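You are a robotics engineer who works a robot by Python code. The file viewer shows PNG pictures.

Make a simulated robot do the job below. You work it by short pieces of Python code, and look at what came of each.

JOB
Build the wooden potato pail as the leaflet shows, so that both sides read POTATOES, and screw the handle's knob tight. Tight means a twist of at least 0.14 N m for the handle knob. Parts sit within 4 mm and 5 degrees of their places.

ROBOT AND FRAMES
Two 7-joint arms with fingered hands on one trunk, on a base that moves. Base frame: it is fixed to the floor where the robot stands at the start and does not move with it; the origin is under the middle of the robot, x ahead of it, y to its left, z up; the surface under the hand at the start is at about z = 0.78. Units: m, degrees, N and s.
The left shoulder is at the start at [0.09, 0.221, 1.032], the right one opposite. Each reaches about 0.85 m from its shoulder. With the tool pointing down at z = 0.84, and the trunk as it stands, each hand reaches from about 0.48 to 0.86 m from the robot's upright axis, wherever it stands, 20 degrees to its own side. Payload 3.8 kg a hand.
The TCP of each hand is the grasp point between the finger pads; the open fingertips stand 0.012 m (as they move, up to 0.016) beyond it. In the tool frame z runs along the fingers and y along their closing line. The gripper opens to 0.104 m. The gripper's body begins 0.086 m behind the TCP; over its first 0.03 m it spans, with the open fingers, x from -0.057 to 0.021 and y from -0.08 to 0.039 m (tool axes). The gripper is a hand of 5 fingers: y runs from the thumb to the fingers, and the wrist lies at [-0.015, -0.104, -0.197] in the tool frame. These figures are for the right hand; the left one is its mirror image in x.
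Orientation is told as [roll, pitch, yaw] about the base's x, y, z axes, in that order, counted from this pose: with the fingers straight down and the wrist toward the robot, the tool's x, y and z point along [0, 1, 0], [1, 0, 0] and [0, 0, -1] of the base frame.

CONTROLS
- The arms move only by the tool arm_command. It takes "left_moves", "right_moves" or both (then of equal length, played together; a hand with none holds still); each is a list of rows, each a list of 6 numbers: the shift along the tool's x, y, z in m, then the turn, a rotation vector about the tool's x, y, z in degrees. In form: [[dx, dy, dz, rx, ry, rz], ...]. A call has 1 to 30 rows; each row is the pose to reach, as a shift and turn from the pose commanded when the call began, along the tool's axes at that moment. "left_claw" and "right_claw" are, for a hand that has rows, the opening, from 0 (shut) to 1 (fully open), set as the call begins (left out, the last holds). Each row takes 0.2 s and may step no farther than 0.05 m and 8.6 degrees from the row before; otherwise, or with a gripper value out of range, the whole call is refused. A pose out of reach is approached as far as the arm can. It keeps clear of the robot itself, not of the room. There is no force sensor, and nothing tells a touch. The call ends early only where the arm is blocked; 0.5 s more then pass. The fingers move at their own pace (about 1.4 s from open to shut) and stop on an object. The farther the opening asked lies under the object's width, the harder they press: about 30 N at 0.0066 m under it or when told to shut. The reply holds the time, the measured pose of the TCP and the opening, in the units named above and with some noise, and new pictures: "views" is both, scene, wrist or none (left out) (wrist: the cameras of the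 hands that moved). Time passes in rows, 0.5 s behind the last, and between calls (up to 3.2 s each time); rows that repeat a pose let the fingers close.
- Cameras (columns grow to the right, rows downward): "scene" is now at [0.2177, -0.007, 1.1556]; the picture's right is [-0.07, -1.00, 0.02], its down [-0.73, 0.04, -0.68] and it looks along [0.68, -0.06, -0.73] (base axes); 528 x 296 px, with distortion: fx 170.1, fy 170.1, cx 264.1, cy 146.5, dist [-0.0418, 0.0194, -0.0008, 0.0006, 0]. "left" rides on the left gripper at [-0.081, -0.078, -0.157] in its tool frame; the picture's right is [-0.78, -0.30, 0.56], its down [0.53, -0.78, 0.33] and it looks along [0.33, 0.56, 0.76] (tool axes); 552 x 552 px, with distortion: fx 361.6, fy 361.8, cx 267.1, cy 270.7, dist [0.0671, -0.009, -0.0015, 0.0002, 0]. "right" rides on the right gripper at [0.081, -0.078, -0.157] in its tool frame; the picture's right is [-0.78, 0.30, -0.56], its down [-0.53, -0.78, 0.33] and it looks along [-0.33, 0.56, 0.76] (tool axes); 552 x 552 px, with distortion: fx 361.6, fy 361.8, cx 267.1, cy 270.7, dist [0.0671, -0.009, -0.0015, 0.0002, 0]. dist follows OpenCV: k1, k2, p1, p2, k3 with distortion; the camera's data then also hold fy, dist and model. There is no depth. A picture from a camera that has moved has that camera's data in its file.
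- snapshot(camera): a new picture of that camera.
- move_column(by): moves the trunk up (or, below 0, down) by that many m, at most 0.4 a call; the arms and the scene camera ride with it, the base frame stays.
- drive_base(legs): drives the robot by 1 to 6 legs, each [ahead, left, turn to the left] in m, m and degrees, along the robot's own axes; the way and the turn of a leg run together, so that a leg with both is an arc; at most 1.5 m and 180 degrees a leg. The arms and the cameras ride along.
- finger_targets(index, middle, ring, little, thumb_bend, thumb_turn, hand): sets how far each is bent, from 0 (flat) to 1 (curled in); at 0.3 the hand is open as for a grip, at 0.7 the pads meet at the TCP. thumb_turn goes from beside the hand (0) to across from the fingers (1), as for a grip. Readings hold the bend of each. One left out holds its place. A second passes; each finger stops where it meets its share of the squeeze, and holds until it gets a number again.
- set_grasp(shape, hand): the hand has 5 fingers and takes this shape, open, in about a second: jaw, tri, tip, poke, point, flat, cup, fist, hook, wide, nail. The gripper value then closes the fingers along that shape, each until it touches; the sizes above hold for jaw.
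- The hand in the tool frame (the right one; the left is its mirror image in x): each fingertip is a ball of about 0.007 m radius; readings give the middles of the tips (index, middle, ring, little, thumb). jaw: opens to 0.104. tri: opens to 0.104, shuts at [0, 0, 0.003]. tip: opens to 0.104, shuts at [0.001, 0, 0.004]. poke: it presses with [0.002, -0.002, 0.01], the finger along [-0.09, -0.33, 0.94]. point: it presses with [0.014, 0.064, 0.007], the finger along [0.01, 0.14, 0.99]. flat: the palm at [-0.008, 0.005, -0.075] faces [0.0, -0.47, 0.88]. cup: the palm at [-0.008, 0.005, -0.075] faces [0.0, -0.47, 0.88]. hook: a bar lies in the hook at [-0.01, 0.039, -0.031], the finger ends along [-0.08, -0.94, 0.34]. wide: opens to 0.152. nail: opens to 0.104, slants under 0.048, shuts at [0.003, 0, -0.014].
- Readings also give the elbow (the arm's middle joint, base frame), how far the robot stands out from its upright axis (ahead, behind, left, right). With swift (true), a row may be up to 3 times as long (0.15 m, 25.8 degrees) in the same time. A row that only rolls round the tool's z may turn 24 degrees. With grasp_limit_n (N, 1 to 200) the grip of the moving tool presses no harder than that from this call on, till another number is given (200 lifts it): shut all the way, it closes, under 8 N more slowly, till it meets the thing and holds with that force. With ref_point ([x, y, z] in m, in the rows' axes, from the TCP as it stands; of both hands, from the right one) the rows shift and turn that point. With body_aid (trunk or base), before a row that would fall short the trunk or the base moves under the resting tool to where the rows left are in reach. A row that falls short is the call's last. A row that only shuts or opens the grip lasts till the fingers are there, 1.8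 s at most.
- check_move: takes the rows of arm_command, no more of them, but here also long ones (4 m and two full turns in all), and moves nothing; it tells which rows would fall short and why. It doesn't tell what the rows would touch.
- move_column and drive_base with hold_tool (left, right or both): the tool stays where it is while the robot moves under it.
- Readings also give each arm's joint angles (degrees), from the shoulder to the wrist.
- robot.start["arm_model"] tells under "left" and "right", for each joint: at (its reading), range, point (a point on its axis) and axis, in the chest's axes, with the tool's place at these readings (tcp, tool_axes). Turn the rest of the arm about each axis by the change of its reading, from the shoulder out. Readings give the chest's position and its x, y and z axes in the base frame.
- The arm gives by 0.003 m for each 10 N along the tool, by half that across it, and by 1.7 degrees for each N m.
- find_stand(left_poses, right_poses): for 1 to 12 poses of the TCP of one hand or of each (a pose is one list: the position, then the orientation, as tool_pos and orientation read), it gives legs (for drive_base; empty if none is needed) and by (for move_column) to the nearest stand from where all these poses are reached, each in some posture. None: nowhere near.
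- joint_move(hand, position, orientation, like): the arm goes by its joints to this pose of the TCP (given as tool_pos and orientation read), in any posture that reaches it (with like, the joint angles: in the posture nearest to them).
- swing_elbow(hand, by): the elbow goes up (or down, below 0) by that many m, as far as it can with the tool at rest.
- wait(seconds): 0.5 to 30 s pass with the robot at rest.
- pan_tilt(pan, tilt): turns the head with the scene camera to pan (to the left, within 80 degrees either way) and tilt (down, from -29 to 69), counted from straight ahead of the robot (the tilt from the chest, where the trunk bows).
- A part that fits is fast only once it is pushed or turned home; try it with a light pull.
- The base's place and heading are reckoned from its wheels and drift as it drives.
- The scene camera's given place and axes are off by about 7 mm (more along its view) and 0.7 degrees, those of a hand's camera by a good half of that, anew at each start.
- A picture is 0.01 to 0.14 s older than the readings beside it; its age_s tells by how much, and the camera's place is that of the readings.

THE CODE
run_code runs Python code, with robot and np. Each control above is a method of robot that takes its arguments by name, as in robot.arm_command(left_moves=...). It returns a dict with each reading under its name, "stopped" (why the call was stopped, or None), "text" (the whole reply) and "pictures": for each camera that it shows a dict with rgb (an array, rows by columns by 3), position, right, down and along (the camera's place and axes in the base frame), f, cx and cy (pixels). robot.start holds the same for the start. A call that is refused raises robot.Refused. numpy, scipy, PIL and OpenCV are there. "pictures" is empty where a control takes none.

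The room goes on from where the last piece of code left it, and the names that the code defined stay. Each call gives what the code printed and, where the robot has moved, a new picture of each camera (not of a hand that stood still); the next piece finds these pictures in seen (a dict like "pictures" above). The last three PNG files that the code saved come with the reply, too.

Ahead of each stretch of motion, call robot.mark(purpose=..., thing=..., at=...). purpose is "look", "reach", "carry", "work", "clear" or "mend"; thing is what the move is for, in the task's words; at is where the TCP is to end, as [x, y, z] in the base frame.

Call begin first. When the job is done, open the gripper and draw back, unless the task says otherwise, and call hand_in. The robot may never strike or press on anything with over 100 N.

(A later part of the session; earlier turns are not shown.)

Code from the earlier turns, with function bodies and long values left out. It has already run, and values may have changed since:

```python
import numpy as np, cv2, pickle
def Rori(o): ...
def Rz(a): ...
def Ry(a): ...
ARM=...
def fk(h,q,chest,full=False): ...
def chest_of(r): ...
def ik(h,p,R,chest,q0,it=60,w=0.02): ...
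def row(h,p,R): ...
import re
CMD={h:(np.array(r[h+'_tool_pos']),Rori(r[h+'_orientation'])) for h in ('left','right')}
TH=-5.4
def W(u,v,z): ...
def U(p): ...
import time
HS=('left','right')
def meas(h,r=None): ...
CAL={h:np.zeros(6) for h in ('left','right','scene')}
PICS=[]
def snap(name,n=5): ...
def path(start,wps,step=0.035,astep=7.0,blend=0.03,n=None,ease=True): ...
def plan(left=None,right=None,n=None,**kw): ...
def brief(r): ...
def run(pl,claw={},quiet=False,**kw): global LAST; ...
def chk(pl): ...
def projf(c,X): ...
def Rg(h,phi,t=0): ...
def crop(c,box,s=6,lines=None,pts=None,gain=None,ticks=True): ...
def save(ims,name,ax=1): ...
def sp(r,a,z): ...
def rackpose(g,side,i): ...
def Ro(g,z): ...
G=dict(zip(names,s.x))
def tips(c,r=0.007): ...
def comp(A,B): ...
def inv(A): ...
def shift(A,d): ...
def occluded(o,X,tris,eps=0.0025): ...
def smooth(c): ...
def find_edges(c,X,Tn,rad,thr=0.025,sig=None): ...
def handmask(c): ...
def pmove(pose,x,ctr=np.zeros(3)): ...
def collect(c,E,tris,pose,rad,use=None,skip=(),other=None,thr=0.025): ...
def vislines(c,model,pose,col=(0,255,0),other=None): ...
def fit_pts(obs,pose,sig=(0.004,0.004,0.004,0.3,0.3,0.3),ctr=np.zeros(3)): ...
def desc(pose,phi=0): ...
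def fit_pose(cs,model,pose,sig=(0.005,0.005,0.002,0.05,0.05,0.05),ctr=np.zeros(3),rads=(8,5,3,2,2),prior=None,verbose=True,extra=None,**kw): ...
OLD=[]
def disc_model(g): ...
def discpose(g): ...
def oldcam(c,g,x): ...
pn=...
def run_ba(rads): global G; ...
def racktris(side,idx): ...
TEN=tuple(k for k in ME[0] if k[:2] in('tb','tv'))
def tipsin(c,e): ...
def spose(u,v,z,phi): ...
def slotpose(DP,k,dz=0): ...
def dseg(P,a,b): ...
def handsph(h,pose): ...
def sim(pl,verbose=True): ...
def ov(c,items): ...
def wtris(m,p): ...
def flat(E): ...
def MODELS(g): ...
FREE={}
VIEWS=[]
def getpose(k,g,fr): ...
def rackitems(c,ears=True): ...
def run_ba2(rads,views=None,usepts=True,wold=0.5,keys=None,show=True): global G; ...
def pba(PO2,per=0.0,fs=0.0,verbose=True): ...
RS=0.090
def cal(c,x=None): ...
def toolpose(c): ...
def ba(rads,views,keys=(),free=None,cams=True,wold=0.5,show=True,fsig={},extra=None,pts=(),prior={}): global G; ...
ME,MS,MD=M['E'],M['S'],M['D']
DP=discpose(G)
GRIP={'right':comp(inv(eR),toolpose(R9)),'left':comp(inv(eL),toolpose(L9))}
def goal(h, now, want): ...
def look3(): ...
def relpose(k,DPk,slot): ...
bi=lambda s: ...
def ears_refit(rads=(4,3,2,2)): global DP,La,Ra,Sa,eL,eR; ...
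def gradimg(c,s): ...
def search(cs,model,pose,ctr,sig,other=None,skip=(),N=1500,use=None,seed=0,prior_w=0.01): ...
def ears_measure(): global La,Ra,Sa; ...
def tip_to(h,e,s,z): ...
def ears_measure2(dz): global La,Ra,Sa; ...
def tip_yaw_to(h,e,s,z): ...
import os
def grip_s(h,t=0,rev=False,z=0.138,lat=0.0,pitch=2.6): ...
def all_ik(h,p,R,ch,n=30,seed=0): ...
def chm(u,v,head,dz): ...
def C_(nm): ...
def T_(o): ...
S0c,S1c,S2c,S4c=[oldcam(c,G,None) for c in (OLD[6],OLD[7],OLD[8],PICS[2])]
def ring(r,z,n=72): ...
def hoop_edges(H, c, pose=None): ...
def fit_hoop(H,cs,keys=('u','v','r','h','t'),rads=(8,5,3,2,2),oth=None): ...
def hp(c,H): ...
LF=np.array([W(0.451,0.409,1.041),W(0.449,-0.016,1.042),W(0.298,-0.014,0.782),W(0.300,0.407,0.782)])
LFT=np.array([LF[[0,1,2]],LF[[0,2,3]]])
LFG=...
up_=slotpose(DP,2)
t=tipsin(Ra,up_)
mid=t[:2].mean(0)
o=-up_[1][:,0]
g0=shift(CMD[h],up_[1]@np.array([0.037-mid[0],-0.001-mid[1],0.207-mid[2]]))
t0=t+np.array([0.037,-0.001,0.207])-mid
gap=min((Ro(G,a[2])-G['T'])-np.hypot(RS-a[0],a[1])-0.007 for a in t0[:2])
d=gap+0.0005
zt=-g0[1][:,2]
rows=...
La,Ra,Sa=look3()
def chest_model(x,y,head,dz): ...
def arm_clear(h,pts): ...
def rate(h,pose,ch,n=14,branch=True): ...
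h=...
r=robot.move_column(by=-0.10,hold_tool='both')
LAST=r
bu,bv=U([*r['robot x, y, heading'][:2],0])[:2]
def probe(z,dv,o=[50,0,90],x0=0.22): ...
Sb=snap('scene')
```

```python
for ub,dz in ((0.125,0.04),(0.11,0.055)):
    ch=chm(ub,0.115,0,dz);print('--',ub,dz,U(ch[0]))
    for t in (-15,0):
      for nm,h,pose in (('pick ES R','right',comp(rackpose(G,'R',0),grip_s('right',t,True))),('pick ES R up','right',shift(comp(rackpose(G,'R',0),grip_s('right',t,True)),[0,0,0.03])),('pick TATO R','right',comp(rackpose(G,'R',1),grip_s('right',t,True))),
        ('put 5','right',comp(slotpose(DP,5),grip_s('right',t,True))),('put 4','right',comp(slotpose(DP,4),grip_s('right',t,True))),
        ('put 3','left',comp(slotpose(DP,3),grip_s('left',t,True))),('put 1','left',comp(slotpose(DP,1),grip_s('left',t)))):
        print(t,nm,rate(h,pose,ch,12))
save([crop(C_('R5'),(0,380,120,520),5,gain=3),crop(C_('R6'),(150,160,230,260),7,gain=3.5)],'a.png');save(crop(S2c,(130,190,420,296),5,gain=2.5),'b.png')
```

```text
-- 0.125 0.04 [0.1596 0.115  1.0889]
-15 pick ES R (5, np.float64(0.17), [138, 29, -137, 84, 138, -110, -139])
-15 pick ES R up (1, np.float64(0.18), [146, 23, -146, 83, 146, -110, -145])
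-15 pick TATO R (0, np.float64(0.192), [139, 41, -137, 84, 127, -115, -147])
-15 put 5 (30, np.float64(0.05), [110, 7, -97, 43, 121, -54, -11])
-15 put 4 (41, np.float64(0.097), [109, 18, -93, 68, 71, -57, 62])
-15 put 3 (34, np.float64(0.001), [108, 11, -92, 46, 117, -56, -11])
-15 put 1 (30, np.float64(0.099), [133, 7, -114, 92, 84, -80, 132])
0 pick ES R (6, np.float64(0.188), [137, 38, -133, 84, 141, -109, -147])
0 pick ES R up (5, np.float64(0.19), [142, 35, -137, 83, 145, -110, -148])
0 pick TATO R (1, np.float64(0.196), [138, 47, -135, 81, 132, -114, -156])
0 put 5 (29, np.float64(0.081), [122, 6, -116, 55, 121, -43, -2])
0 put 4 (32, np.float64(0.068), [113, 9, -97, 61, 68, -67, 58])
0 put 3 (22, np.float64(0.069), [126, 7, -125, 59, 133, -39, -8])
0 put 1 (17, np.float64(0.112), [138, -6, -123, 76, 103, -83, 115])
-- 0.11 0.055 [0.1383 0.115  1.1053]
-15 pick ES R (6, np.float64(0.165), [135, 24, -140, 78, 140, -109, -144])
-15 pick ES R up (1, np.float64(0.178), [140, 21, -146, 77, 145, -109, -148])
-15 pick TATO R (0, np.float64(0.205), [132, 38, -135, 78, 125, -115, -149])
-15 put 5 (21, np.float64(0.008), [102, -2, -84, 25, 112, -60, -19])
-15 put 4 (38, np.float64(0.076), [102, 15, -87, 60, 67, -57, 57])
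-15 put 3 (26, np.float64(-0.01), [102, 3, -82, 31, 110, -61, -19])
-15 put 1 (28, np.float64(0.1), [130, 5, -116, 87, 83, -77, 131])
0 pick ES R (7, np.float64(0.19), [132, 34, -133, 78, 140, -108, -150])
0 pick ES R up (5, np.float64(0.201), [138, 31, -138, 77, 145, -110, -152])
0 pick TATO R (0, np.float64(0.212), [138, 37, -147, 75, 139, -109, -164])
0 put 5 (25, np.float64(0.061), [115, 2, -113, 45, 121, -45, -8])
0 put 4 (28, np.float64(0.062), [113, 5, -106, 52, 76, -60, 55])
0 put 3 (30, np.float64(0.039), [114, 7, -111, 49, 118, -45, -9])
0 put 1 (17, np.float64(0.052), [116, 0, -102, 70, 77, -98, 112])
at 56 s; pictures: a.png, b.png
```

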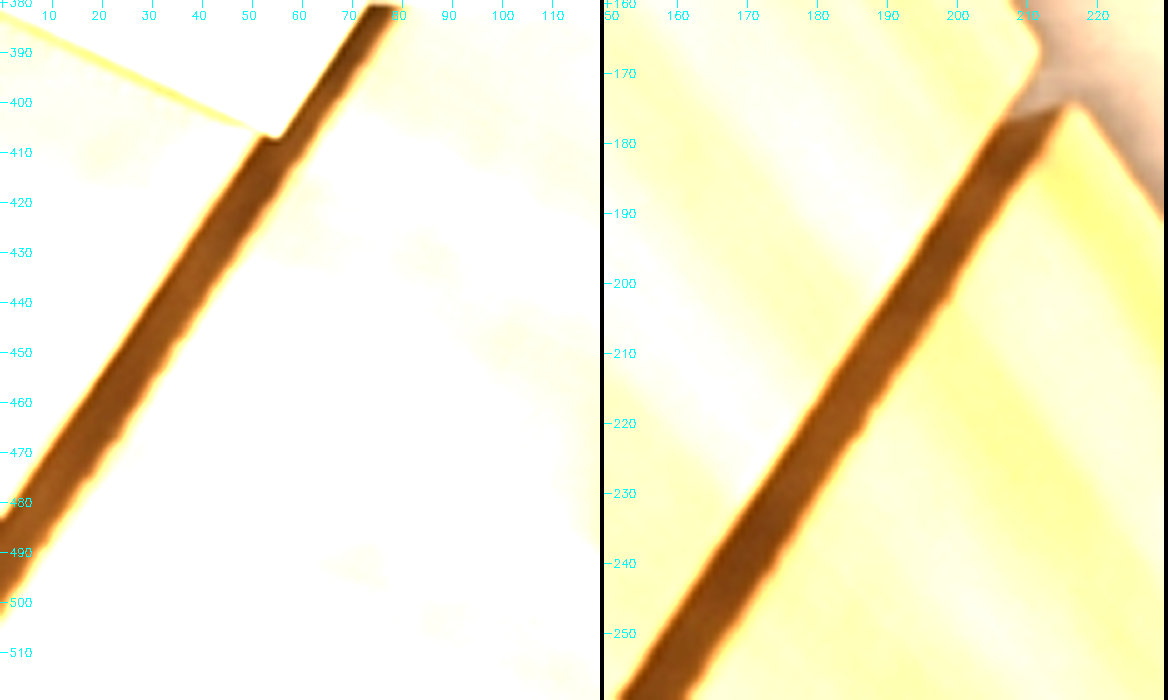

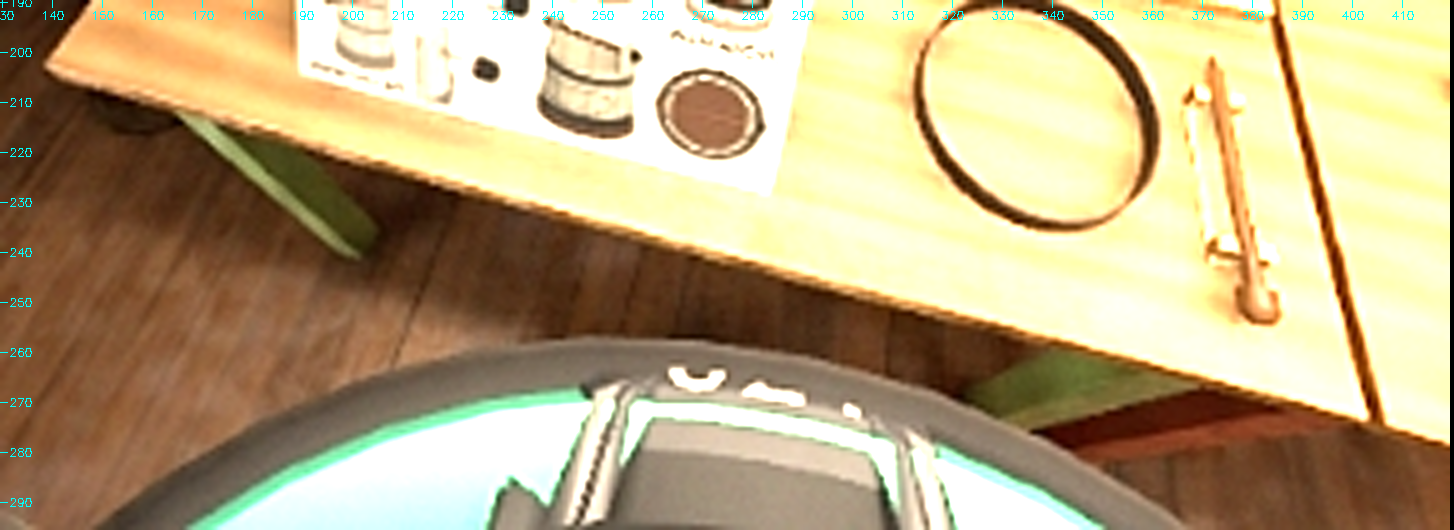

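```python
for z in (0.73,0.75,0.77):
    print(z,[probe(z,dv)[0] for dv in (-0.04,-0.08,-0.10,-0.12,-0.14,-0.16,-0.18)])
def simq(h,poses,ch,q,verbose=True):
    lo,hi=ARM[h]['rng'].T;emax=0;cl=(9,0);hc=(9,0);mm=(99,0,0)
    for i,(p,R) in enumerate(poses):
        q,e,pts=ik(h,p,R,ch,q);emax=max(emax,e);cl=min(cl,(round(float(arm_clear(h,pts)),3),i));C,rr=handsph(h,(p,R));hc=min(hc,(round(float((np.linalg.norm(C[:,None]-LFG[None],axis=2).min(1)-rr).min()),3),i))
        m=np.minimum(q-lo,hi-q);mm=min(mm,(round(float(m.min())),int(m.argmin())+1,i))
    if verbose:print(h,len(poses),'err',round(emax,4),'q',q.round().astype(int).tolist(),'elbow',U(pts[3]).round(2),'arm clr',cl,'hand clr',hc,'margin',mm)
    return q
def swivel(h,q,ch,dz):
    p,R,pts,_=fk(h,q,ch,True);z0=pts[3][2];q=np.array(q,float)
    for i in range(200):
        pp,RR,pts,axs=fk(h,q,ch,True)
        if (pts[3][2]-z0)/dz>=1:break
        J=np.r_[np.cross(axs,pp-pts).T,0.3*axs.T];nv=np.linalg.svd(J)[2][-1];dzz=fk(h,q+nv*0.5,ch,True)[2][3][2]-pts[3][2]
        if abs(dzz)<2e-4:break
        q,_,_=ik(h,p,R,ch,q+nv*np.sign(dzz*dz)*1.5)
    return q
ch=chm(0.055,0.10,-20,0.08);h='left'
q=np.array(LAST['left_joint angles']);q=simq(h,[CMD[h]],ch,q)
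for t in (0,-10):
    gs=grip_s(h,t,True);pk=comp(rackpose(G,'L',0),gs);pre=shift(pk,[0,0,0.06])
    q1=simq(h,path(CMD[h],[(W(0.63,0.30,1.08),Rg(h,-135,20)),pre,pk]),ch,q)
    q2=simq(h,path(pk,[comp(w,gs) for w in (shift(rackpose(G,'L',0),[0,0,0.04]),spose(0.60,0.20,0.89,45),spose(0.70,0.125,0.90,100),spose(0.79,0.115,0.87,140),slotpose(DP,3,0.02))]),ch,q1)
```

```text
0.73 [0.171, 0.177, 0.181, 0.181, 0.171, 0.169, 0.169]
0.75 [0.154, 0.155, 0.16, 0.16, 0.155, 0.149, 'e']
0.77 [0.119, 0.129, 0.136, 0.136, 0.121, 0.074, -0.022]
left 1 err 0.0 q [82, 75, -51, 107, 88, -65, -61] elbow [0.37 0.51 1.11] arm clr (0.072, 0) hand clr (0.102, 0) margin (37, 4, 0)
left 17 err 0.0002 q [134, 56, -139, 80, 133, -109, -147] elbow [0.41 0.45 1.21] arm clr (0.052, 7) hand clr (0.083, 14) margin (0, 6, 8)
left 25 err 0.0001 q [126, 29, -140, 60, 142, -36, -18] elbow [0.46 0.32 1.22] arm clr (0.106, 0) hand clr (0.085, 1) margin (0, 3, 17)
left 18 err 0.0002 q [135, 50, -145, 80, 133, -108, -143] elbow [0.42 0.43 1.22] arm clr (0.052, 7) hand clr (0.084, 15) margin (0, 6, 8)
left 25 err 0.0002 q [122, 28, -140, 50, 160, -43, -29] elbow [0.47 0.31 1.21] arm clr (0.092, 24) hand clr (0.086, 1) margin (0, 3, 19)
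at 56 s; pictures: scene
```

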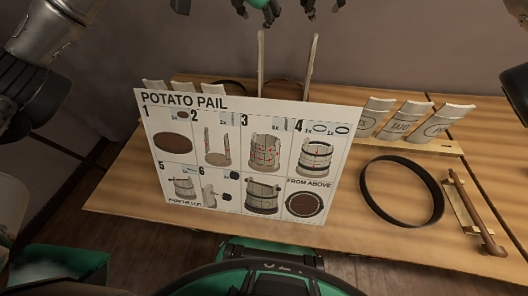

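```python
robot.mark(purpose="reach",thing="PO stave for the back (turn the left shoulder forward)",at=list(CMD['left'][0]))
def drive(legs,hold=None):
    global LAST
    r=robot.drive_base(legs=legs,**({'hold_tool':hold} if hold else {}));LAST=r
    print('t',r['t'],'stopped',r['stopped'],'base uv',U([*r['robot x, y, heading'][:2],0])[:2],'heading',round(r['robot x, y, heading'][2]-TH,1))
    for h in HS:
        if hold not in (h,'both'): CMD[h]=meas(h,r)
    brief(r);return r
r=drive([[-0.015,0,-20]],'left')
La,Ra,Sa=look3()
def world_refit(cs,placed,racks=(),wide=True,show=True,extra_items=(),extra_free=(),prior=None,rads=(5,3,2,2)):
    # disc pose from the disc and the staves standing in it
    global DP
    def asm():
        E={};Tt=[]
        for s,m in placed.items():
            o,R=slotpose((np.zeros(3),np.eye(3)),s);Mm=ME if m=='E' else MS
            E.update({'%d%s'%(s,k):X@R.T+o for k,X in Mm[0].items() if k not in TEN+('hi',)});Tt.append(Mm[1]@R.T+o)
        E.update(MD[0]);return E,np.vstack(Tt)
    FREE['D1']=search(cs,asm(),DP,np.zeros(3),[0.005,0.005,0.0003,0.0003,0.0003,0.012],other=LFT) if wide else DP
    it=[('D','D1',())]+[(m,('slot','D1',s),TEN+('hi',)) for s,m in placed.items()]+list(extra_items)
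    pr={'D1':((np.r_[FREE['D1'][0][:2],0.8036],FREE['D1'][1]),np.array([0.003,0.003,0.0002,0.0003,0.0003,0.02]) if wide else np.array([0.0005,0.0005,0.0002,0.0003,0.0003,0.003]),np.zeros(3))};pr.update(prior or {})
    ba(rads,[(c,it) for c in cs],free=['D1']+list(extra_free),cams=False,prior=pr,show=show);old=DP;DP=FREE['D1'];return comp(DP,inv(old))
PLACED={2:'E',6:'E'}
dW=world_refit([La,Ra,Sa],PLACED)
La,Ra,Sa=cal(La),cal(Ra),cal(Sa)
def allitems(): return [(MD,DP)]+[(ME if m=='E' else MS,slotpose(DP,s)) for s,m in PLACED.items()]
save([crop(Ra,(0,0,400,300),2,ov(Ra,allitems())),crop(La,(152,60,552,360),2,ov(La,allitems()))],'a.png')
```

```text
t 59.8 stopped None base uv [0.0605 0.1091] heading -20.2
left uvz [0.7022 0.2078 1.0697] err mm [0.8 0.6 2.1] deg [-0.3 -0.1  0.2] open 0.0368 q [ 80.  74. -50. 108.  87. -65. -60.] elb [0.37 0.51 1.12]
right uvz [ 0.6646 -0.179   1.0776] err mm [0. 0. 0.] deg [0. 0. 0.] open 0.0378 q [ 95.  20. -55.  64.  81. -82. -70.] elb [ 0.28 -0.29  1.13]
[('l', 65, 0.23, 1.6), ('r', 66, 0.15, 1.5), ('s', 67, 0.12, 0.4)]
D1 uvz [0.7465 0.1269 0.8036] rot(n,t,z) [-0.   0.  -0.5] sd [0.5 0.5 0.2] [0.  0.  0.1]
at 60 s; pictures: scene, right, a.png
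```

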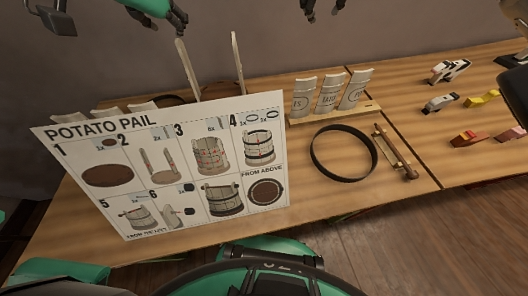

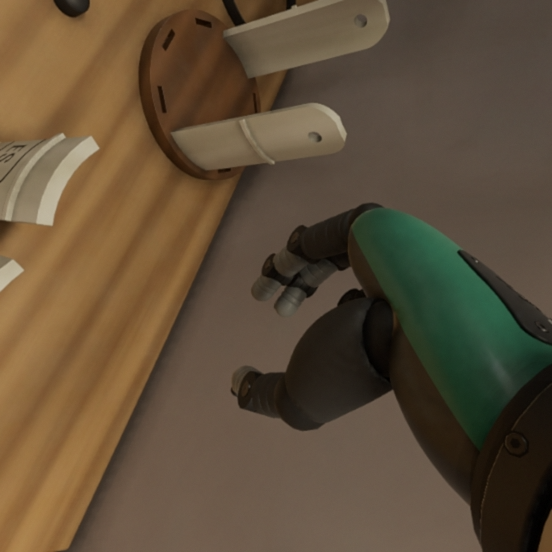

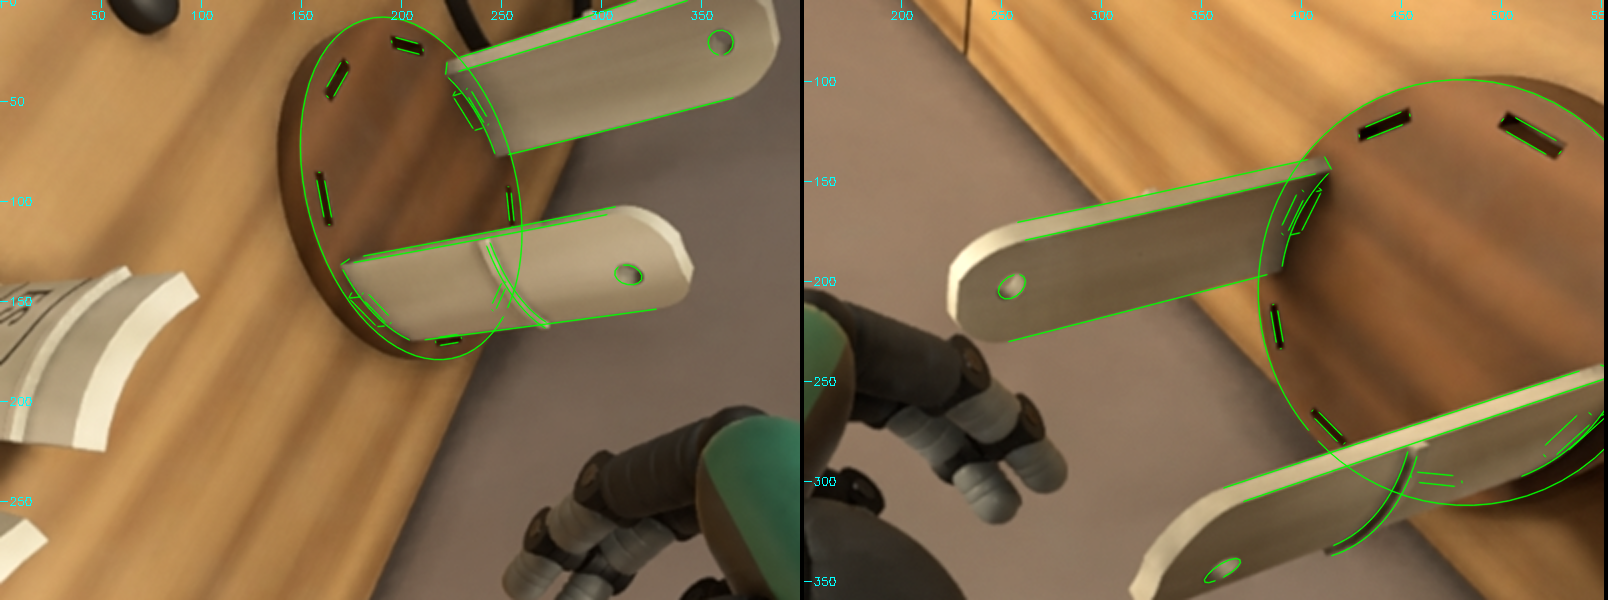

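```python
def simnow(pl):
    return {h:simq(h,pl[h],chest_of(LAST),np.array(LAST[h+'_joint angles'])) for h in pl}
h='left';gs=grip_s(h,0,True);pk=comp(rackpose(G,'L',0),gs);pre=shift(pk,[0,0,0.05])
pl=plan(left=[(W(0.63,0.30,1.085),Rg(h,-135,20)),pre],step=0.03,astep=7,blend=0.05);simnow(pl);chk(pl)
robot.mark(purpose="reach",thing="PO stave for the back",at=list(pre[0]))
r=run(pl,claw={h:0.3})
La=snap('left')
FREE['st']=rackpose(G,'L',0)
def meas_rack(c,side,i,others=()):
    it=[('S','st',TEN)]+[('S',(side,j),TEN) for j in others]
    FREE['st']=search([c],MS,rackpose(G,side,i),np.zeros(3),[0.002,0.002,0.001,0.003,0.01,0.01],skip=TEN)
    ba((3,2,2),[(c,it)],free=['st'],cams=False,prior={'st':(rackpose(G,side,i),np.array([0.0015,0.0015,0.0005,0.003,0.02,0.015]),np.zeros(3))});return FREE['st']
st=meas_rack(La,'L',0);La=cal(La)
save(crop(La,(200,150,552,552),3,ov(La,[(MS,st),(MS,rackpose(G,'L',1))])),'a.png')
```

```text
left 16 err 0.0002 q [134, 57, -132, 79, 133, -115, -143] elbow [0.41 0.46 1.22] arm clr (0.055, 8) hand clr (0.082, 15) margin (0, 6, 8)
every row is in reach
left uvz [0.5844 0.3185 0.9923] err mm [-1.3 -0.1  2.3] deg [-0.4 -0.1  0.3] open 0.0307 q [ 135.   58. -132.   80.  133. -115. -143.] elb [0.41 0.46 1.21]
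right uvz [ 0.6642 -0.1773  1.0786] err mm [-0.4  1.7  1. ] deg [-0.  -0.1  0. ] open 0.0378 q [ 96.  20. -56.  64.  82. -82. -69.] elb [ 0.27 -0.29  1.13]
[('l', 68, 0.32, 0.8)]
st uvz [0.5768 0.3185 0.8018] rot(n,t,z) [ 0.1 -0.2 -1. ] sd [0.7 0.7 0.5] [0.1 0.1 0.3]
at 63 s; pictures: scene, left, a.png
```

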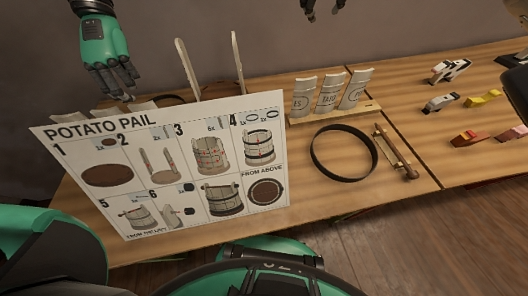

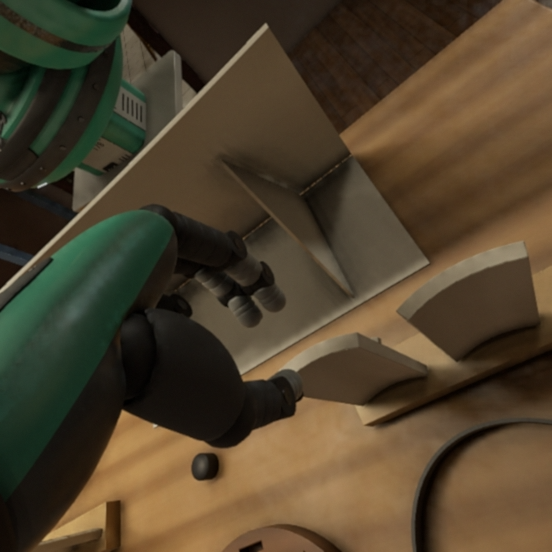

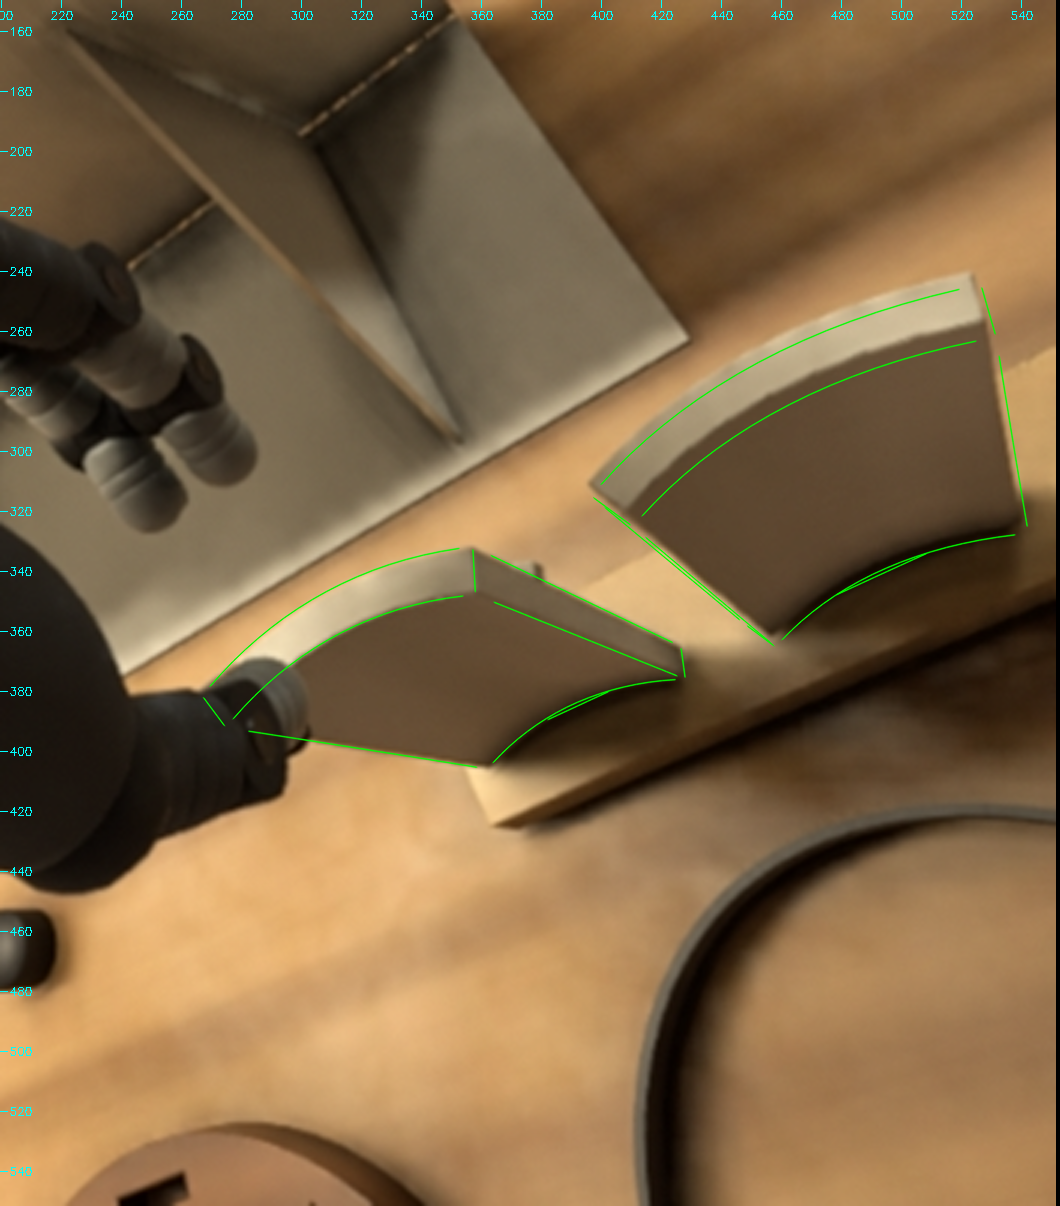

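```python
Lrev=La
def fix_cmd(h,c,target):
    # command that brings the true TCP to target, from the offset seen in picture c
    p,R=toolpose(c);return target[0]+0.7*(CMD[h][0]-p),target[1]
st0=shift(rackpose(G,'L',0),W(-0.0012,0,0));pk=fix_cmd(h,La,comp(st0,gs))
robot.mark(purpose="reach",thing="PO stave for the back",at=list(pk[0]))
r=run(plan(left=[pk],step=0.02),quiet=True)
r=run({h:[pk]},claw={h:0},grasp_limit_n=12);print(np.array(r[h+'_fingertips'])[[0,1,4]].tolist())
Lg=snap('left')
robot.mark(purpose="carry",thing="PO stave for the back",at=list(pk[0]+[0,0,0.035]))
r=run({h:[shift(pk,[0,0,d]) for d in (0.005,0.013,0.024,0.035)]});print(np.array(r[h+'_fingertips'])[[0,1,4]].tolist())
La=snap('left');ctrS=gs[0]
def meas_held(cs,h,sig=(0.002,0.002,0.002,0.04,0.08,0.06),other=None,skip=()):
    c=[x for x in cs if x['name']==h][0];n0=comp(toolpose(c),inv(GRIP[h]));e=search(cs,MS,n0,ctrS,sig,other=other,skip=TEN)
    return fit_pose(cs,MS,e,prior=n0,ctr=ctrS,sig=(0.002,0.002,0.0015,0.1,0.15,0.1),rads=(3,2,2),other=other,skip=skip)
GRIP[h]=gs
e0=meas_held([Lg],h,skip=TEN);print(desc(e0),(tipsin(Lg,e0)*1e3).round(1).tolist())
e=meas_held([La],h);print(desc(e),(tipsin(La,e)*1e3).round(1).tolist())
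save([crop(Lg,(230,270,450,430),3,ov(Lg,[(MS,e0)])),crop(La,(230,270,450,430),3,ov(La,[(MS,e)]))],'a.png')
```

```text
left uvz [0.5842 0.319  0.9402] err mm [-0.8  1.   2.6] deg [-0.4 -0.1  0.3] open 0.0058 q [ 127.   59. -129.   81.  129. -110. -144.] elb [0.42 0.47 1.19]
right uvz [ 0.6642 -0.1772  1.0781] err mm [-0.4  1.8  0.5] deg [0. 0. 0.] open 0.0378 q [ 96.  20. -56.  64.  82. -82. -69.] elb [ 0.27 -0.29  1.13]
[[-0.0083, 0.0075, 0.0044], [0.008, 0.0076, 0.004], [0.0001, -0.0113, 0.0024]]
left uvz [0.5841 0.3173 0.9744] err mm [-0.9 -0.7  1.8] deg [-0.4 -0.1  0.3] open 0.0055 q [ 131.   59. -130.   80.  131. -114. -142.] elb [0.41 0.46 1.21]
right uvz [ 0.6646 -0.1784  1.0782] err mm [0.1 0.5 0.6] deg [0. 0. 0.] open 0.0378 q [ 96.  20. -56.  64.  82. -82. -69.] elb [ 0.27 -0.29  1.13]
[[-0.0091, 0.0079, 0.004], [0.008, 0.0076, 0.004], [0.0001, -0.0113, 0.0024]]
 fit dx mm [-0.9 -0.7 -1.1] deg [ 0.81 -0.18  0.71] sd [0.6 0.6 1.1] [0.22 0.17 0.36] [(111, 0.46)]
uvz [0.5761 0.32   0.8012] rot(n,t,z) [ 0.5 -0.4  0.5] [[-0.4, 9.1, 134.9], [-0.6, -7.2, 135.5], [18.4, 0.4, 136.1]]
 fit dx mm [-0.8 -0.1 -1.1] deg [ 0.06 -1.14 -1.21] sd [0.6 0.6 1. ] [0.24 0.17 0.39] [(122, 0.55)]
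uvz [0.5794 0.3178 0.8354] rot(n,t,z) [-0.3 -1.3 -1.5] [[-1.1, 9.0, 135.6], [-0.5, -8.1, 135.6], [18.3, 0.2, 135.9]]
at 68 s; pictures: scene, left, a.png
```

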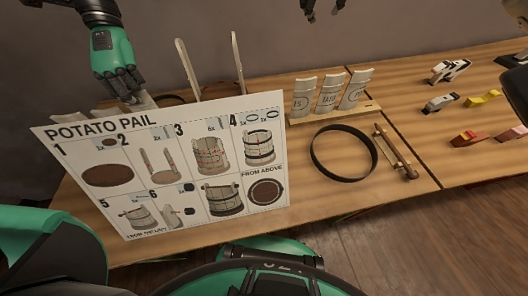

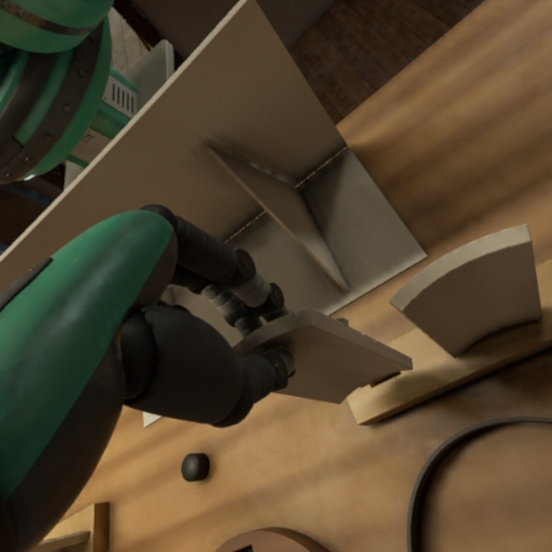

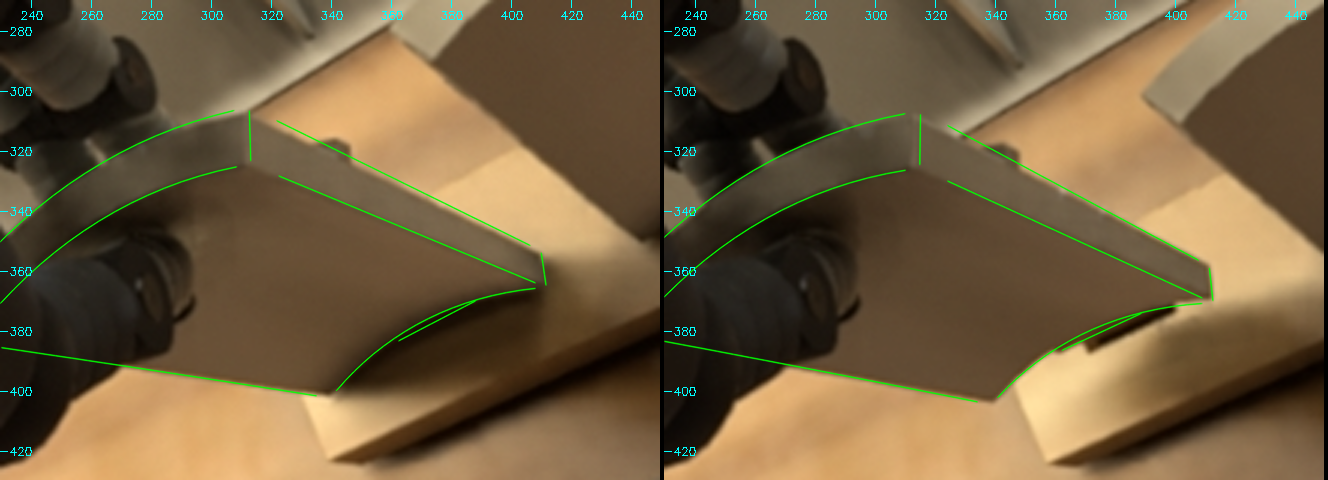

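```python
GAM=1.0
def lin(c):
    k='lin%g'%GAM
    if k not in c['raw']: c['raw'][k]=cv2.GaussianBlur((c['rgb'].astype(np.float32)/255)**GAM,(0,0),0.6)
    return c['raw'][k]
def find_edges(c,X,Tn,rad,thr=0.025,sig=None):
    uv=np.nan_to_num(projf(c,X));t=np.nan_to_num(projf(c,X+Tn*1e-4))-uv;t/=np.linalg.norm(t,axis=1,keepdims=True)+1e-12;n=t[:,::-1]*[1,-1];uv=np.clip(uv,-1e3,1e4)
    s=np.arange(-rad-2.5,rad+2.51,0.25);im=lin(c);pr=0
    for o in (-1,0,1):
        q=(uv[:,None]+s[None,:,None]*n[:,None]+o*t[:,None]).astype(np.float32)
        pr=pr+cv2.remap(im,q[...,0],q[...,1],cv2.INTER_CUBIC,borderMode=cv2.BORDER_REPLICATE)/3
    g=np.linalg.norm(pr[:,6:]-pr[:,:-6],axis=2);lg=np.log(np.clip(pr,0,1)**(1/GAM)*255+25);gl=np.linalg.norm(lg[:,6:]-lg[:,:-6],axis=2)/1.5;s=s[3:-3]
    pk=np.zeros_like(g,bool);pk[:,1:-1]=(g[:,1:-1]>=g[:,2:])&(g[:,1:-1]>g[:,:-2]);pk&=np.abs(s)<=rad+0.5
    sc=np.where(pk&(gl>thr),np.minimum(gl,0.25)*np.exp(-0.5*(s/(sig or rad*0.7))**2),0);j=sc.argmax(1);i=np.arange(len(j));j=np.clip(j,2,len(s)-3)
    a,b,d=g[i,j-2],g[i,j],g[i,j+2];den=a-2*b+d;off=s[j]+0.5*np.clip(0.5*(a-d)/np.where(den>=0,-1,den),-1,1)
    H,Wd=im.shape[:2];ok=(sc.max(1)>0)&(uv[:,0]>3)&(uv[:,0]<Wd-4)&(uv[:,1]>3)&(uv[:,1]<H-4)&((X-c['position'])@c['along']>0.05)
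    return uv+off[:,None]*n,n,ok,np.minimum(gl[i,j]/0.1,1)
FREE['held1']=e;FREE['D1']=DP
Rside=PICS[66]
asmit=[('D','D',()),('E',('slot','D',2),TEN+('hi',)),('E',('slot','D',6),TEN+('hi',))]
V2=[v for v in VIEWS if v[0].get('id') in (0,1,2,3,4,6,7,13,14,15) or v[0] is OLD[0] or v[0] is OLD[3]]+[(PICS[i],asmit) for i in (61,62,63,65)]+[(Rside,asmit+[('S',('R',0),TEN)]),(PICS[67],asmit+[('S',('R',i),TEN) for i in range(3)]),
    (PICS[Lrev['id']],[('S',('L',0),TEN),('S',('L',1),TEN),('D','D',())]),(PICS[Lg['id']],[('S',('L',1),TEN),('D','D',())]),(PICS[La['id']],[('S',('L',1),TEN),('S','held1',()),('D','D',())])]
import copy
G0=dict(G);CAL0={k:v.copy() for k,v in CAL.items()}
for GAM in (1.0,2.2):
    t0=time.time();ba([4,2,2],V2,keys=list(pn),free=['eR9','eL9','held1']);print(GAM,time.time()-t0)
    globals()['G_%d'%int(GAM)]=(dict(G),{k:v.copy() for k,v in CAL.items()})
```

```text
{'Ro': 0.0943, 'T': 0.0088, 'al': 22.2894, 'H': 0.1489, 'Hr': 0.1176, 'Wr': 0.0033, 'Hh': 0.1895, 'rh': 0.0074, 'k': 0.0453, 'uR': 0.5756, 'vR': -0.1308, 'uL': 0.5779, 'vL': 0.3188, 'dv': 0.0899, 'z0': 0.8029, 'yR': -0.3068, 'yL': -0.3946, 'sw': 0.0284, 'st': 0.0064, 'RS': 0.0903, 'Rd': 0.1036, 'du': 0.7456, 'dvv': 0.1272, 'dz': 0.8047, 'dyaw': -0.395, 'ox': 0.0001, 'oy': -0.0, 'oa': 0.1153, 'tw': 0.0272, 'tl': 0.0123, 'tt': 0.0054}
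[('l', 'o', 0.21, 0.7), ('r', 'o', 0.15, 0.6), ('l', 0, 0.23, 0.8), ('r', 1, 0.15, 1.2), ('s', 2, 0.24, 0.2), ('l', 3, 0.24, 1.1), ('r', 4, 0.12, 0.5), ('l', 6, 0.23, 0.9), ('r', 7, 0.15, 1.0), ('l', 13, 0.19, 1.1), ('r', 14, 0.17, 0.4), ('s', 15, 0.25, 0.2), ('l', 61, 0.21, 0.8), ('r', 62, 0.15, 0.5), ('s', 63, 0.48, 0.1), ('l', 65, 0.2, 1.4), ('r', 66, 0.15, 1.2), ('s', 67, 0.19, 0.2), ('l', 68, 0.27, 0.9), ('l', 69, 0.31, 1.6), ('l', 70, 0.32, 1.4)]
left [ 1.3 -1.2  1.7] [-0.08 -0.34  0.43] sd [0.4 0.3 0.4] [0.05 0.04 0.04]
right [ 1.6  0.7 -9.6] [ 0.15 -0.36  0.03] sd [0.4 0.3 0.5] [0.05 0.05 0.05]
scene [-2.3 -0.2 -7.1] [-0.18  0.4  -0.12] sd [1.6 1.7 0.9] [0.16 0.13 0.07]
eR9 uvz [0.7489 0.0242 0.8391] rot(n,t,z) [-0.   1.9 91.1] sd [0.3 0.4 0.7] [0.1 0.1 0.2]
eL9 uvz [0.7069 0.2479 0.8493] rot(n,t,z) [-14.6   8.1 -97. ] sd [0.3 0.5 0.7] [0.1 0.1 0.2]
held1 uvz [0.5799 0.3166 0.8345] rot(n,t,z) [ 0.2 -1.4 -0.6] sd [0.4 0.5 1.4] [0.2 0.2 0.3]
1.0 42.93155288696289
{'Ro': 0.0942, 'T': 0.0086, 'al': 22.2814, 'H': 0.1489, 'Hr': 0.1174, 'Wr': 0.0032, 'Hh': 0.1894, 'rh': 0.0075, 'k': 0.0457, 'uR': 0.5755, 'vR': -0.1307, 'uL': 0.5779, 'vL': 0.3187, 'dv': 0.0899, 'z0': 0.8031, 'yR': -0.3004, 'yL': -0.3876, 'sw': 0.029, 'st': 0.007, 'RS': 0.0902, 'Rd': 0.1036, 'du': 0.7457, 'dvv': 0.1272, 'dz': 0.8048, 'dyaw': -0.3463, 'ox': 0.0002, 'oy': 0.0001, 'oa': 0.0969, 'tw': 0.0275, 'tl': 0.0121, 'tt': 0.0057}
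[('l', 'o', 0.23, 0.4), ('r', 'o', 0.14, 0.6), ('l', 0, 0.22, 0.8), ('r', 1, 0.14, 1.2), ('s', 2, 0.25, 0.2), ('l', 3, 0.22, 1.1), ('r', 4, 0.16, 0.4), ('l', 6, 0.18, 0.9), ('r', 7, 0.15, 0.9), ('l', 13, 0.15, 1.1), ('r', 14, 0.14, 0.5), ('s', 15, 0.25, 0.2), ('l', 61, 0.17, 0.8), ('r', 62, 0.13, 0.7), ('s', 63, 0.41, 0.1), ('l', 65, 0.15, 1.5), ('r', 66, 0.15, 1.2), ('s', 67, 0.19, 0.3), ('l', 68, 0.2, 1.0), ('l', 69, 0.31, 1.6), ('l', 70, 0.3, 1.2)]
left [ 1.2 -1.5  2. ] [-0.15 -0.32  0.43] sd [0.4 0.3 0.4] [0.04 0.04 0.04]
right [ 1.6  0.7 -9.4] [ 0.14 -0.36  0.02] sd [0.4 0.3 0.5] [0.05 0.05 0.05]
scene [-1.7 -0.7 -7.1] [-0.2   0.35 -0.12] sd [1.6 1.7 0.9] [0.16 0.13 0.07]
eR9 uvz [0.7491 0.0243 0.8389] rot(n,t,z) [-0.1  1.8 91.2] sd [0.3 0.4 0.7] [0.1 0.1 0.2]
eL9 uvz [0.7069 0.2478 0.8494] rot(n,t,z) [-14.6   8.1 -96.8] sd [0.3 0.5 0.7] [0.1 0.1 0.2]
held1 uvz [0.5802 0.317  0.8352] rot(n,t,z) [ 0.2 -1.4 -0.3] sd [0.4 0.4 1.3] [0.2 0.2 0.3]
2.2 39.76960849761963
at 68 s; pictures: none, as the robot has not moved
```

```python
M=MODELS(G);ME,MS,MD=M['E'],M['S'],M['D'];DP=discpose(G);FREE['D1']=DP
HSP=[((0.081,-0.078,-0.157),0.028),((0.045,-0.075,-0.155),0.015),((-0.015,-0.104,-0.197),0.045),((-0.015,-0.071,-0.153),0.042),((-0.015,-0.05,-0.125),0.035)]
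HSP+=[((x,y,z),0.02) for x in (-0.038,-0.017,0.003) for y,z in ((0.018,-0.08),(-0.01,-0.1))]
for x in (0.009,-0.009): HSP+=[((x,0.026,-0.065),0.012),((x,0.035,-0.035),0.0105),((x,0.024,-0.012),0.009),((x,0.010,0.003),0.0075)]
for x in (-0.028,-0.046): HSP+=[((x,0.028,-0.06),0.011),((x,0.026,-0.038),0.01),((x,0.004,-0.04),0.009)]
HSP+=[((0,-0.042,-0.08),0.024),((0,-0.043,-0.045),0.019),((0,-0.03,-0.015),0.012),((0,-0.012,0.002),0.009)]
def cloud(ear):
    H=G['He'] if ear else G['H'];A=np.linspace(-G['al'],G['al'],11);P_=[]
    for a in A:
        zt=H-(0.022*(abs(a)/G['al'])**3 if ear else 0)
        for z in np.linspace(0,zt,36 if ear else 25):
            for dr in (0,G['T']):P_.append(sp(Ro(G,z)-dr,a,z))
    return np.array(P_)
CE,CS=cloud(True),cloud(False)
RACK={('L',1),('L',2),('R',0),('R',1),('R',2)}
from scipy.spatial import cKDTree
def obstacles(excl=()):
    P_=[(CE if m=='E' else CS)@slotpose(DP,s)[1].T+slotpose(DP,s)[0] for s,m in PLACED.items() if s not in excl]+[CS@rackpose(G,*k)[1].T+rackpose(G,*k)[0] for k in RACK if k not in excl]
    return cKDTree(np.vstack(P_))
def clear(h,poses,held=None,excl=(),cl=None):
    T=obstacles(excl);hc=[];sc=[];wl=[]
    for p in poses:
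        C,rr=handsph(h,p);hc.append((T.query(C)[0]-rr).min());wl.append((0.885-U(C)[:,0]-rr).min())
        if held is not None: e=comp(p,inv(held));sc.append(T.query((CS if cl is None else cl)@e[1].T+e[0])[0].min())
    print(' hand mm',np.round(np.array(hc)*1e3).astype(int).tolist(),'wall',round(min(wl),3))
    if sc:print(' part mm',np.round(np.array(sc)*1e3).astype(int).tolist())
def off(s,n=0,t=0,z=0): return s[0]+s[1]@np.array([n,t,z]),s[1]
La=cal(La);e=FREE['held1'];GRIP[h]=comp(inv(e),toolpose(La))
def cmd_for(h,c,e,want):
    p,R=toolpose(c);gp=comp(want,comp(inv(e),(p,R)));return gp[0]+0.6*(CMD[h][0]-p),gp[1]
s3=slotpose(DP,3)
wps=[spose(0.59,0.27,0.885,10),spose(0.63,0.15,0.90,58),spose(0.72,0.125,0.90,98),off(s3,0.0,-0.025,0.06),off(s3,0,-0.003,0.019)]
pl=plan(left=[cmd_for(h,La,e,w) for w in wps],step=0.028,astep=7,blend=0.04);simnow(pl);clear(h,pl[h],GRIP[h]);chk(pl)
```

```text
left 24 err 0.0001 q [129, 26, -147, 62, 150, -31, -21] elbow [0.46 0.32 1.24] arm clr (0.103, 0) hand clr (0.095, 0) margin (0, 3, 22)
 hand mm [59, 84, 97, 90, 83, 77, 72, 68, 67, 66, 62, 54, 47, 42, 39, 37, 40, 29, 23, 26, 33, 34, 27, 23] wall 0.011
 part mm [30, 49, 68, 86, 86, 78, 73, 70, 70, 69, 64, 57, 53, 53, 56, 58, 58, 48, 40, 24, 16, 15, 8, 4]
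every row is in reach
at 68 s; pictures: scene
```

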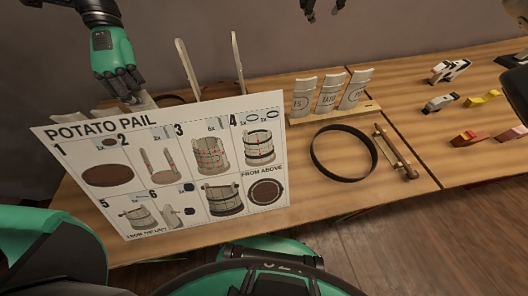

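```python
wps[3]=off(s3,0.012,-0.02,0.06)
pl=plan(left=[cmd_for(h,La,e,w) for w in wps],step=0.028,astep=7,blend=0.04);clear(h,pl[h],GRIP[h])
robot.mark(purpose="carry",thing="PO stave to the back right slot",at=list(pl[h][-1][0]))
r=run(pl)
def placedtris(): return np.vstack([LFT]+[wtris(ME if m=='E' else MS,slotpose(DP,s)) for s,m in PLACED.items()])
def hover_measure(h,slot,use=('left','right','scene'),box=None,sig=(0.0015,0.0015,0.0015,0.02,0.04,0.03),zs=0.001,pic=True):
    global CS_,e,DP
    CS_=[snap(n,6) for n in use];c=[x for x in CS_ if x['name']==h][0];n0=comp(toolpose(c),inv(GRIP[h]))
    FREE['D1']=DP;FREE['st']=search(CS_,MS,n0,ctrS,sig,other=placedtris(),skip=TEN)
    sk=TEN if (slotpose(DP,slot)[1].T@(n0[0]-slotpose(DP,slot)[0]))[2]<0.012 else ()
    it=[('D','D1',()),('S','st',sk)]+[(m,('slot','D1',s),TEN+('hi',)) for s,m in PLACED.items()]
    pr={'D1':((np.r_[DP[0][:2],G['dz']],DP[1]),np.array([0.0007,0.0007,0.0002,0.0003,0.0003,0.004]),np.zeros(3)),'st':(n0,np.array([0.0015,0.0015,zs,0.05,0.1,0.05]),ctrS)}
    ba((3,2,2),[(x,it) for x in CS_],free=['D1','st'],cams=False,prior=pr);DP=FREE['D1'];e=FREE['st'];CS_=[cal(x) for x in CS_];relpose('st',DP,slot)
    c=[x for x in CS_ if x['name']==h][0];GRIP[h]=comp(inv(e),toolpose(c));print(' tips',(tipsin(c,e)*1e3).round(1).tolist())
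    if pic:
        ims=[]
        for x in CS_:
            if x['name']=='scene':continue
            a=projf(x,slotpose(DP,slot)[0]);b=projf(x,e[0]+e[1]@[0,0,0.06]);m=(a+b)/2
            if not(0<m[0]<552 and 0<m[1]<552):continue
            oth=np.vstack([placedtris(),wtris(MS,e)]);L=vislines(x,MS,e,other=placedtris())+vislines(x,MD,DP,(255,255,0),other=oth)
            ims.append(crop(x,(m[0]-70,m[1]-60,m[0]+70,m[1]+60),5,L))
        save(ims,'a.png')
    return c
c=hover_measure(h,3)
```

```text
hand mm [59, 84, 97, 90, 83, 77, 72, 68, 67, 66, 62, 54, 47, 42, 39, 37, 40, 32, 24, 24, 27, 28, 25, 23] wall 0.018
 part mm [30, 49, 68, 86, 86, 78, 73, 70, 70, 69, 64, 57, 53, 53, 56, 58, 59, 49, 43, 30, 17, 10, 7, 4]
left uvz [0.8064 0.0706 0.9666] err mm [0.2 1.5 4.6] deg [-0.4 -0.2 -0. ] open 0.0055 q [ 119.   35. -123.   62.  120.  -39.   -8.] elb [0.46 0.35 1.2 ]
right uvz [ 0.6645 -0.1785  1.0784] err mm [-0.   0.5  0.8] deg [0. 0. 0.] open 0.0378 q [ 96.  20. -56.  64.  82. -81. -69.] elb [ 0.27 -0.29  1.13]
[('l', 71, 0.18, 0.8), ('r', 72, 0.2, 0.6), ('s', 73, 0.22, 0.5)]
D1 uvz [0.746  0.1278 0.8048] rot(n,t,z) [-0.  -0.  -0.4] sd [0.4 0.4 0.2] [0.  0.  0.1]
st uvz [0.8117 0.0656 0.8263] rot(n,t,z) [  0.1  -0.  134.3] sd [0.4 0.5 0.5] [0.1 0.1 0.2]
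st tip in slot frame mm [-0.2 -3.   9.4] shoulder [-0.2 -3.1 21.5] rot [ 0.1 -0.  -0.4]
 tips [[-1.6, 10.3, 136.4], [-1.2, -6.8, 136.5], [17.8, 1.3, 136.6]]
at 74 s; pictures: scene, left, a.png
```

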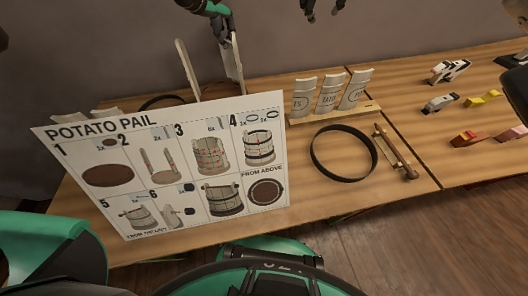

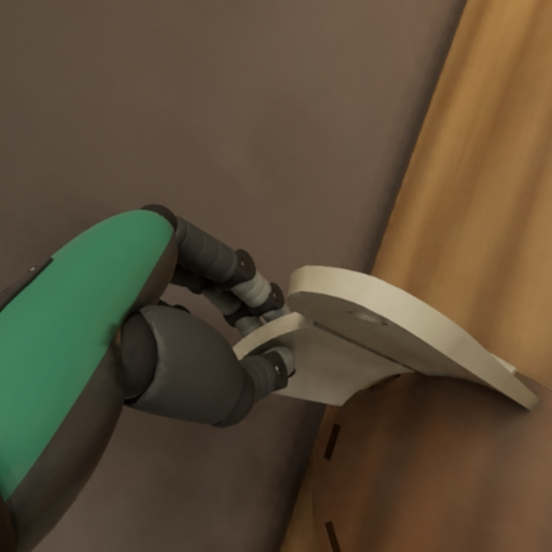

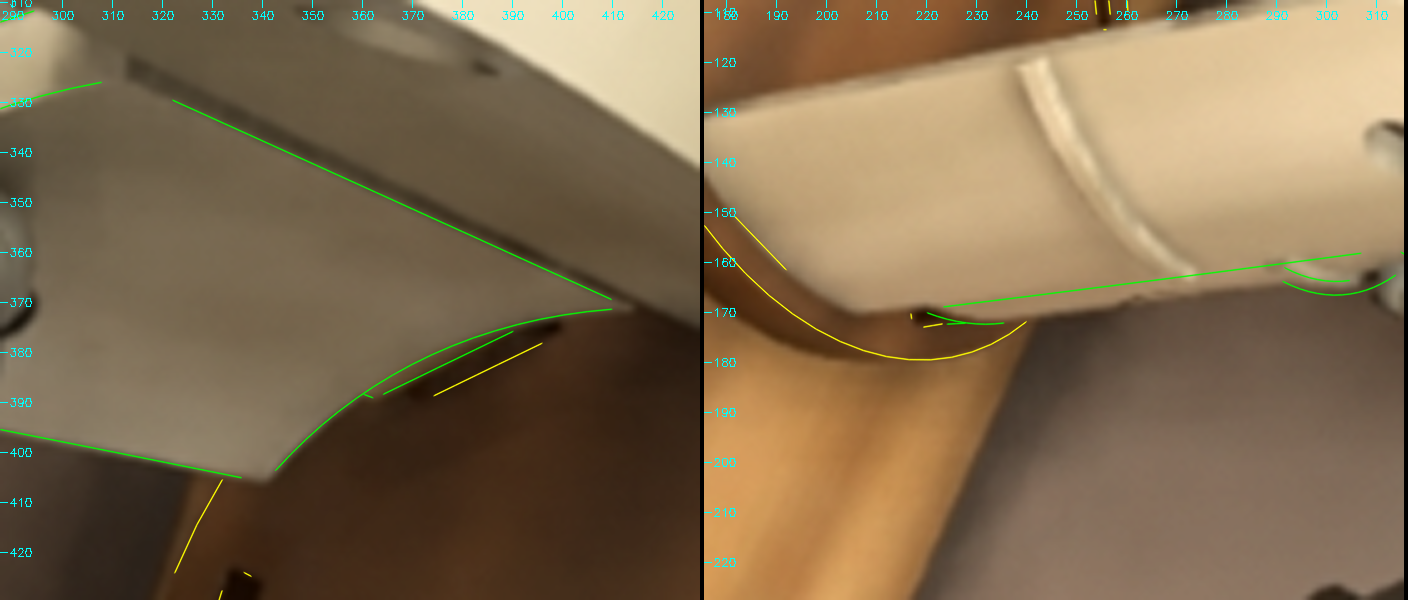

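```python
def dip(h,slot,depth=0.004):
    s=slotpose(DP,slot);tip=s[1].T@(e[0]+e[1]@[0,0,-G['tl']]-s[0]);z1=min(max(tip[2]-0.003,0.002),0.004)
    g1=goal(h,e,off(s,0,0,G['tl']+z1));rows=path(CMD[h],[g1],step=0.004,astep=1.5,ease=False)+[shift(g1,[0,0,0.001-z1]),shift(g1,[0,0,-0.0015-z1]),shift(g1,[0,0,-depth-z1])]
    return run({h:rows})
robot.mark(purpose="carry",thing="PO stave into the back right slot",at=list(comp(slotpose(DP,3),GRIP[h])[0]))
r=dip(h,3);c=hover_measure(h,3,zs=0.003)
```

```text
left uvz [0.8034 0.0686 0.9523] err mm [-0.3  1.6  3.6] deg [-0.6 -0.2  0.1] open 0.0055 q [ 118.   35. -124.   63.  118.  -37.   -6.] elb [0.46 0.35 1.2 ]
right uvz [ 0.6645 -0.1785  1.0783] err mm [-0.   0.5  0.7] deg [0. 0. 0.] open 0.0378 q [ 96.  20. -56.  64.  82. -81. -69.] elb [ 0.27 -0.29  1.13]
[('l', 74, 0.3, 1.5), ('r', 75, 0.19, 0.7), ('s', 76, 0.18, 0.3)]
D1 uvz [0.7458 0.1275 0.8047] rot(n,t,z) [ 0.  -0.  -0.3] sd [0.4 0.4 0.2] [0.  0.  0.1]
st uvz [0.8095 0.0637 0.8148] rot(n,t,z) [ -0.2   0.7 134.2] sd [0.4 0.5 0.5] [0.2 0.1 0.2]
st tip in slot frame mm [ 0.  -0.4 -2. ] shoulder [ 0.2 -0.4 10.1] rot [-0.2  0.7 -0.5]
 tips [[-3.1, 9.1, 133.9], [-2.5, -8.0, 133.9], [16.3, 0.2, 134.2]]
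at 75 s; pictures: scene, left, a.png
```

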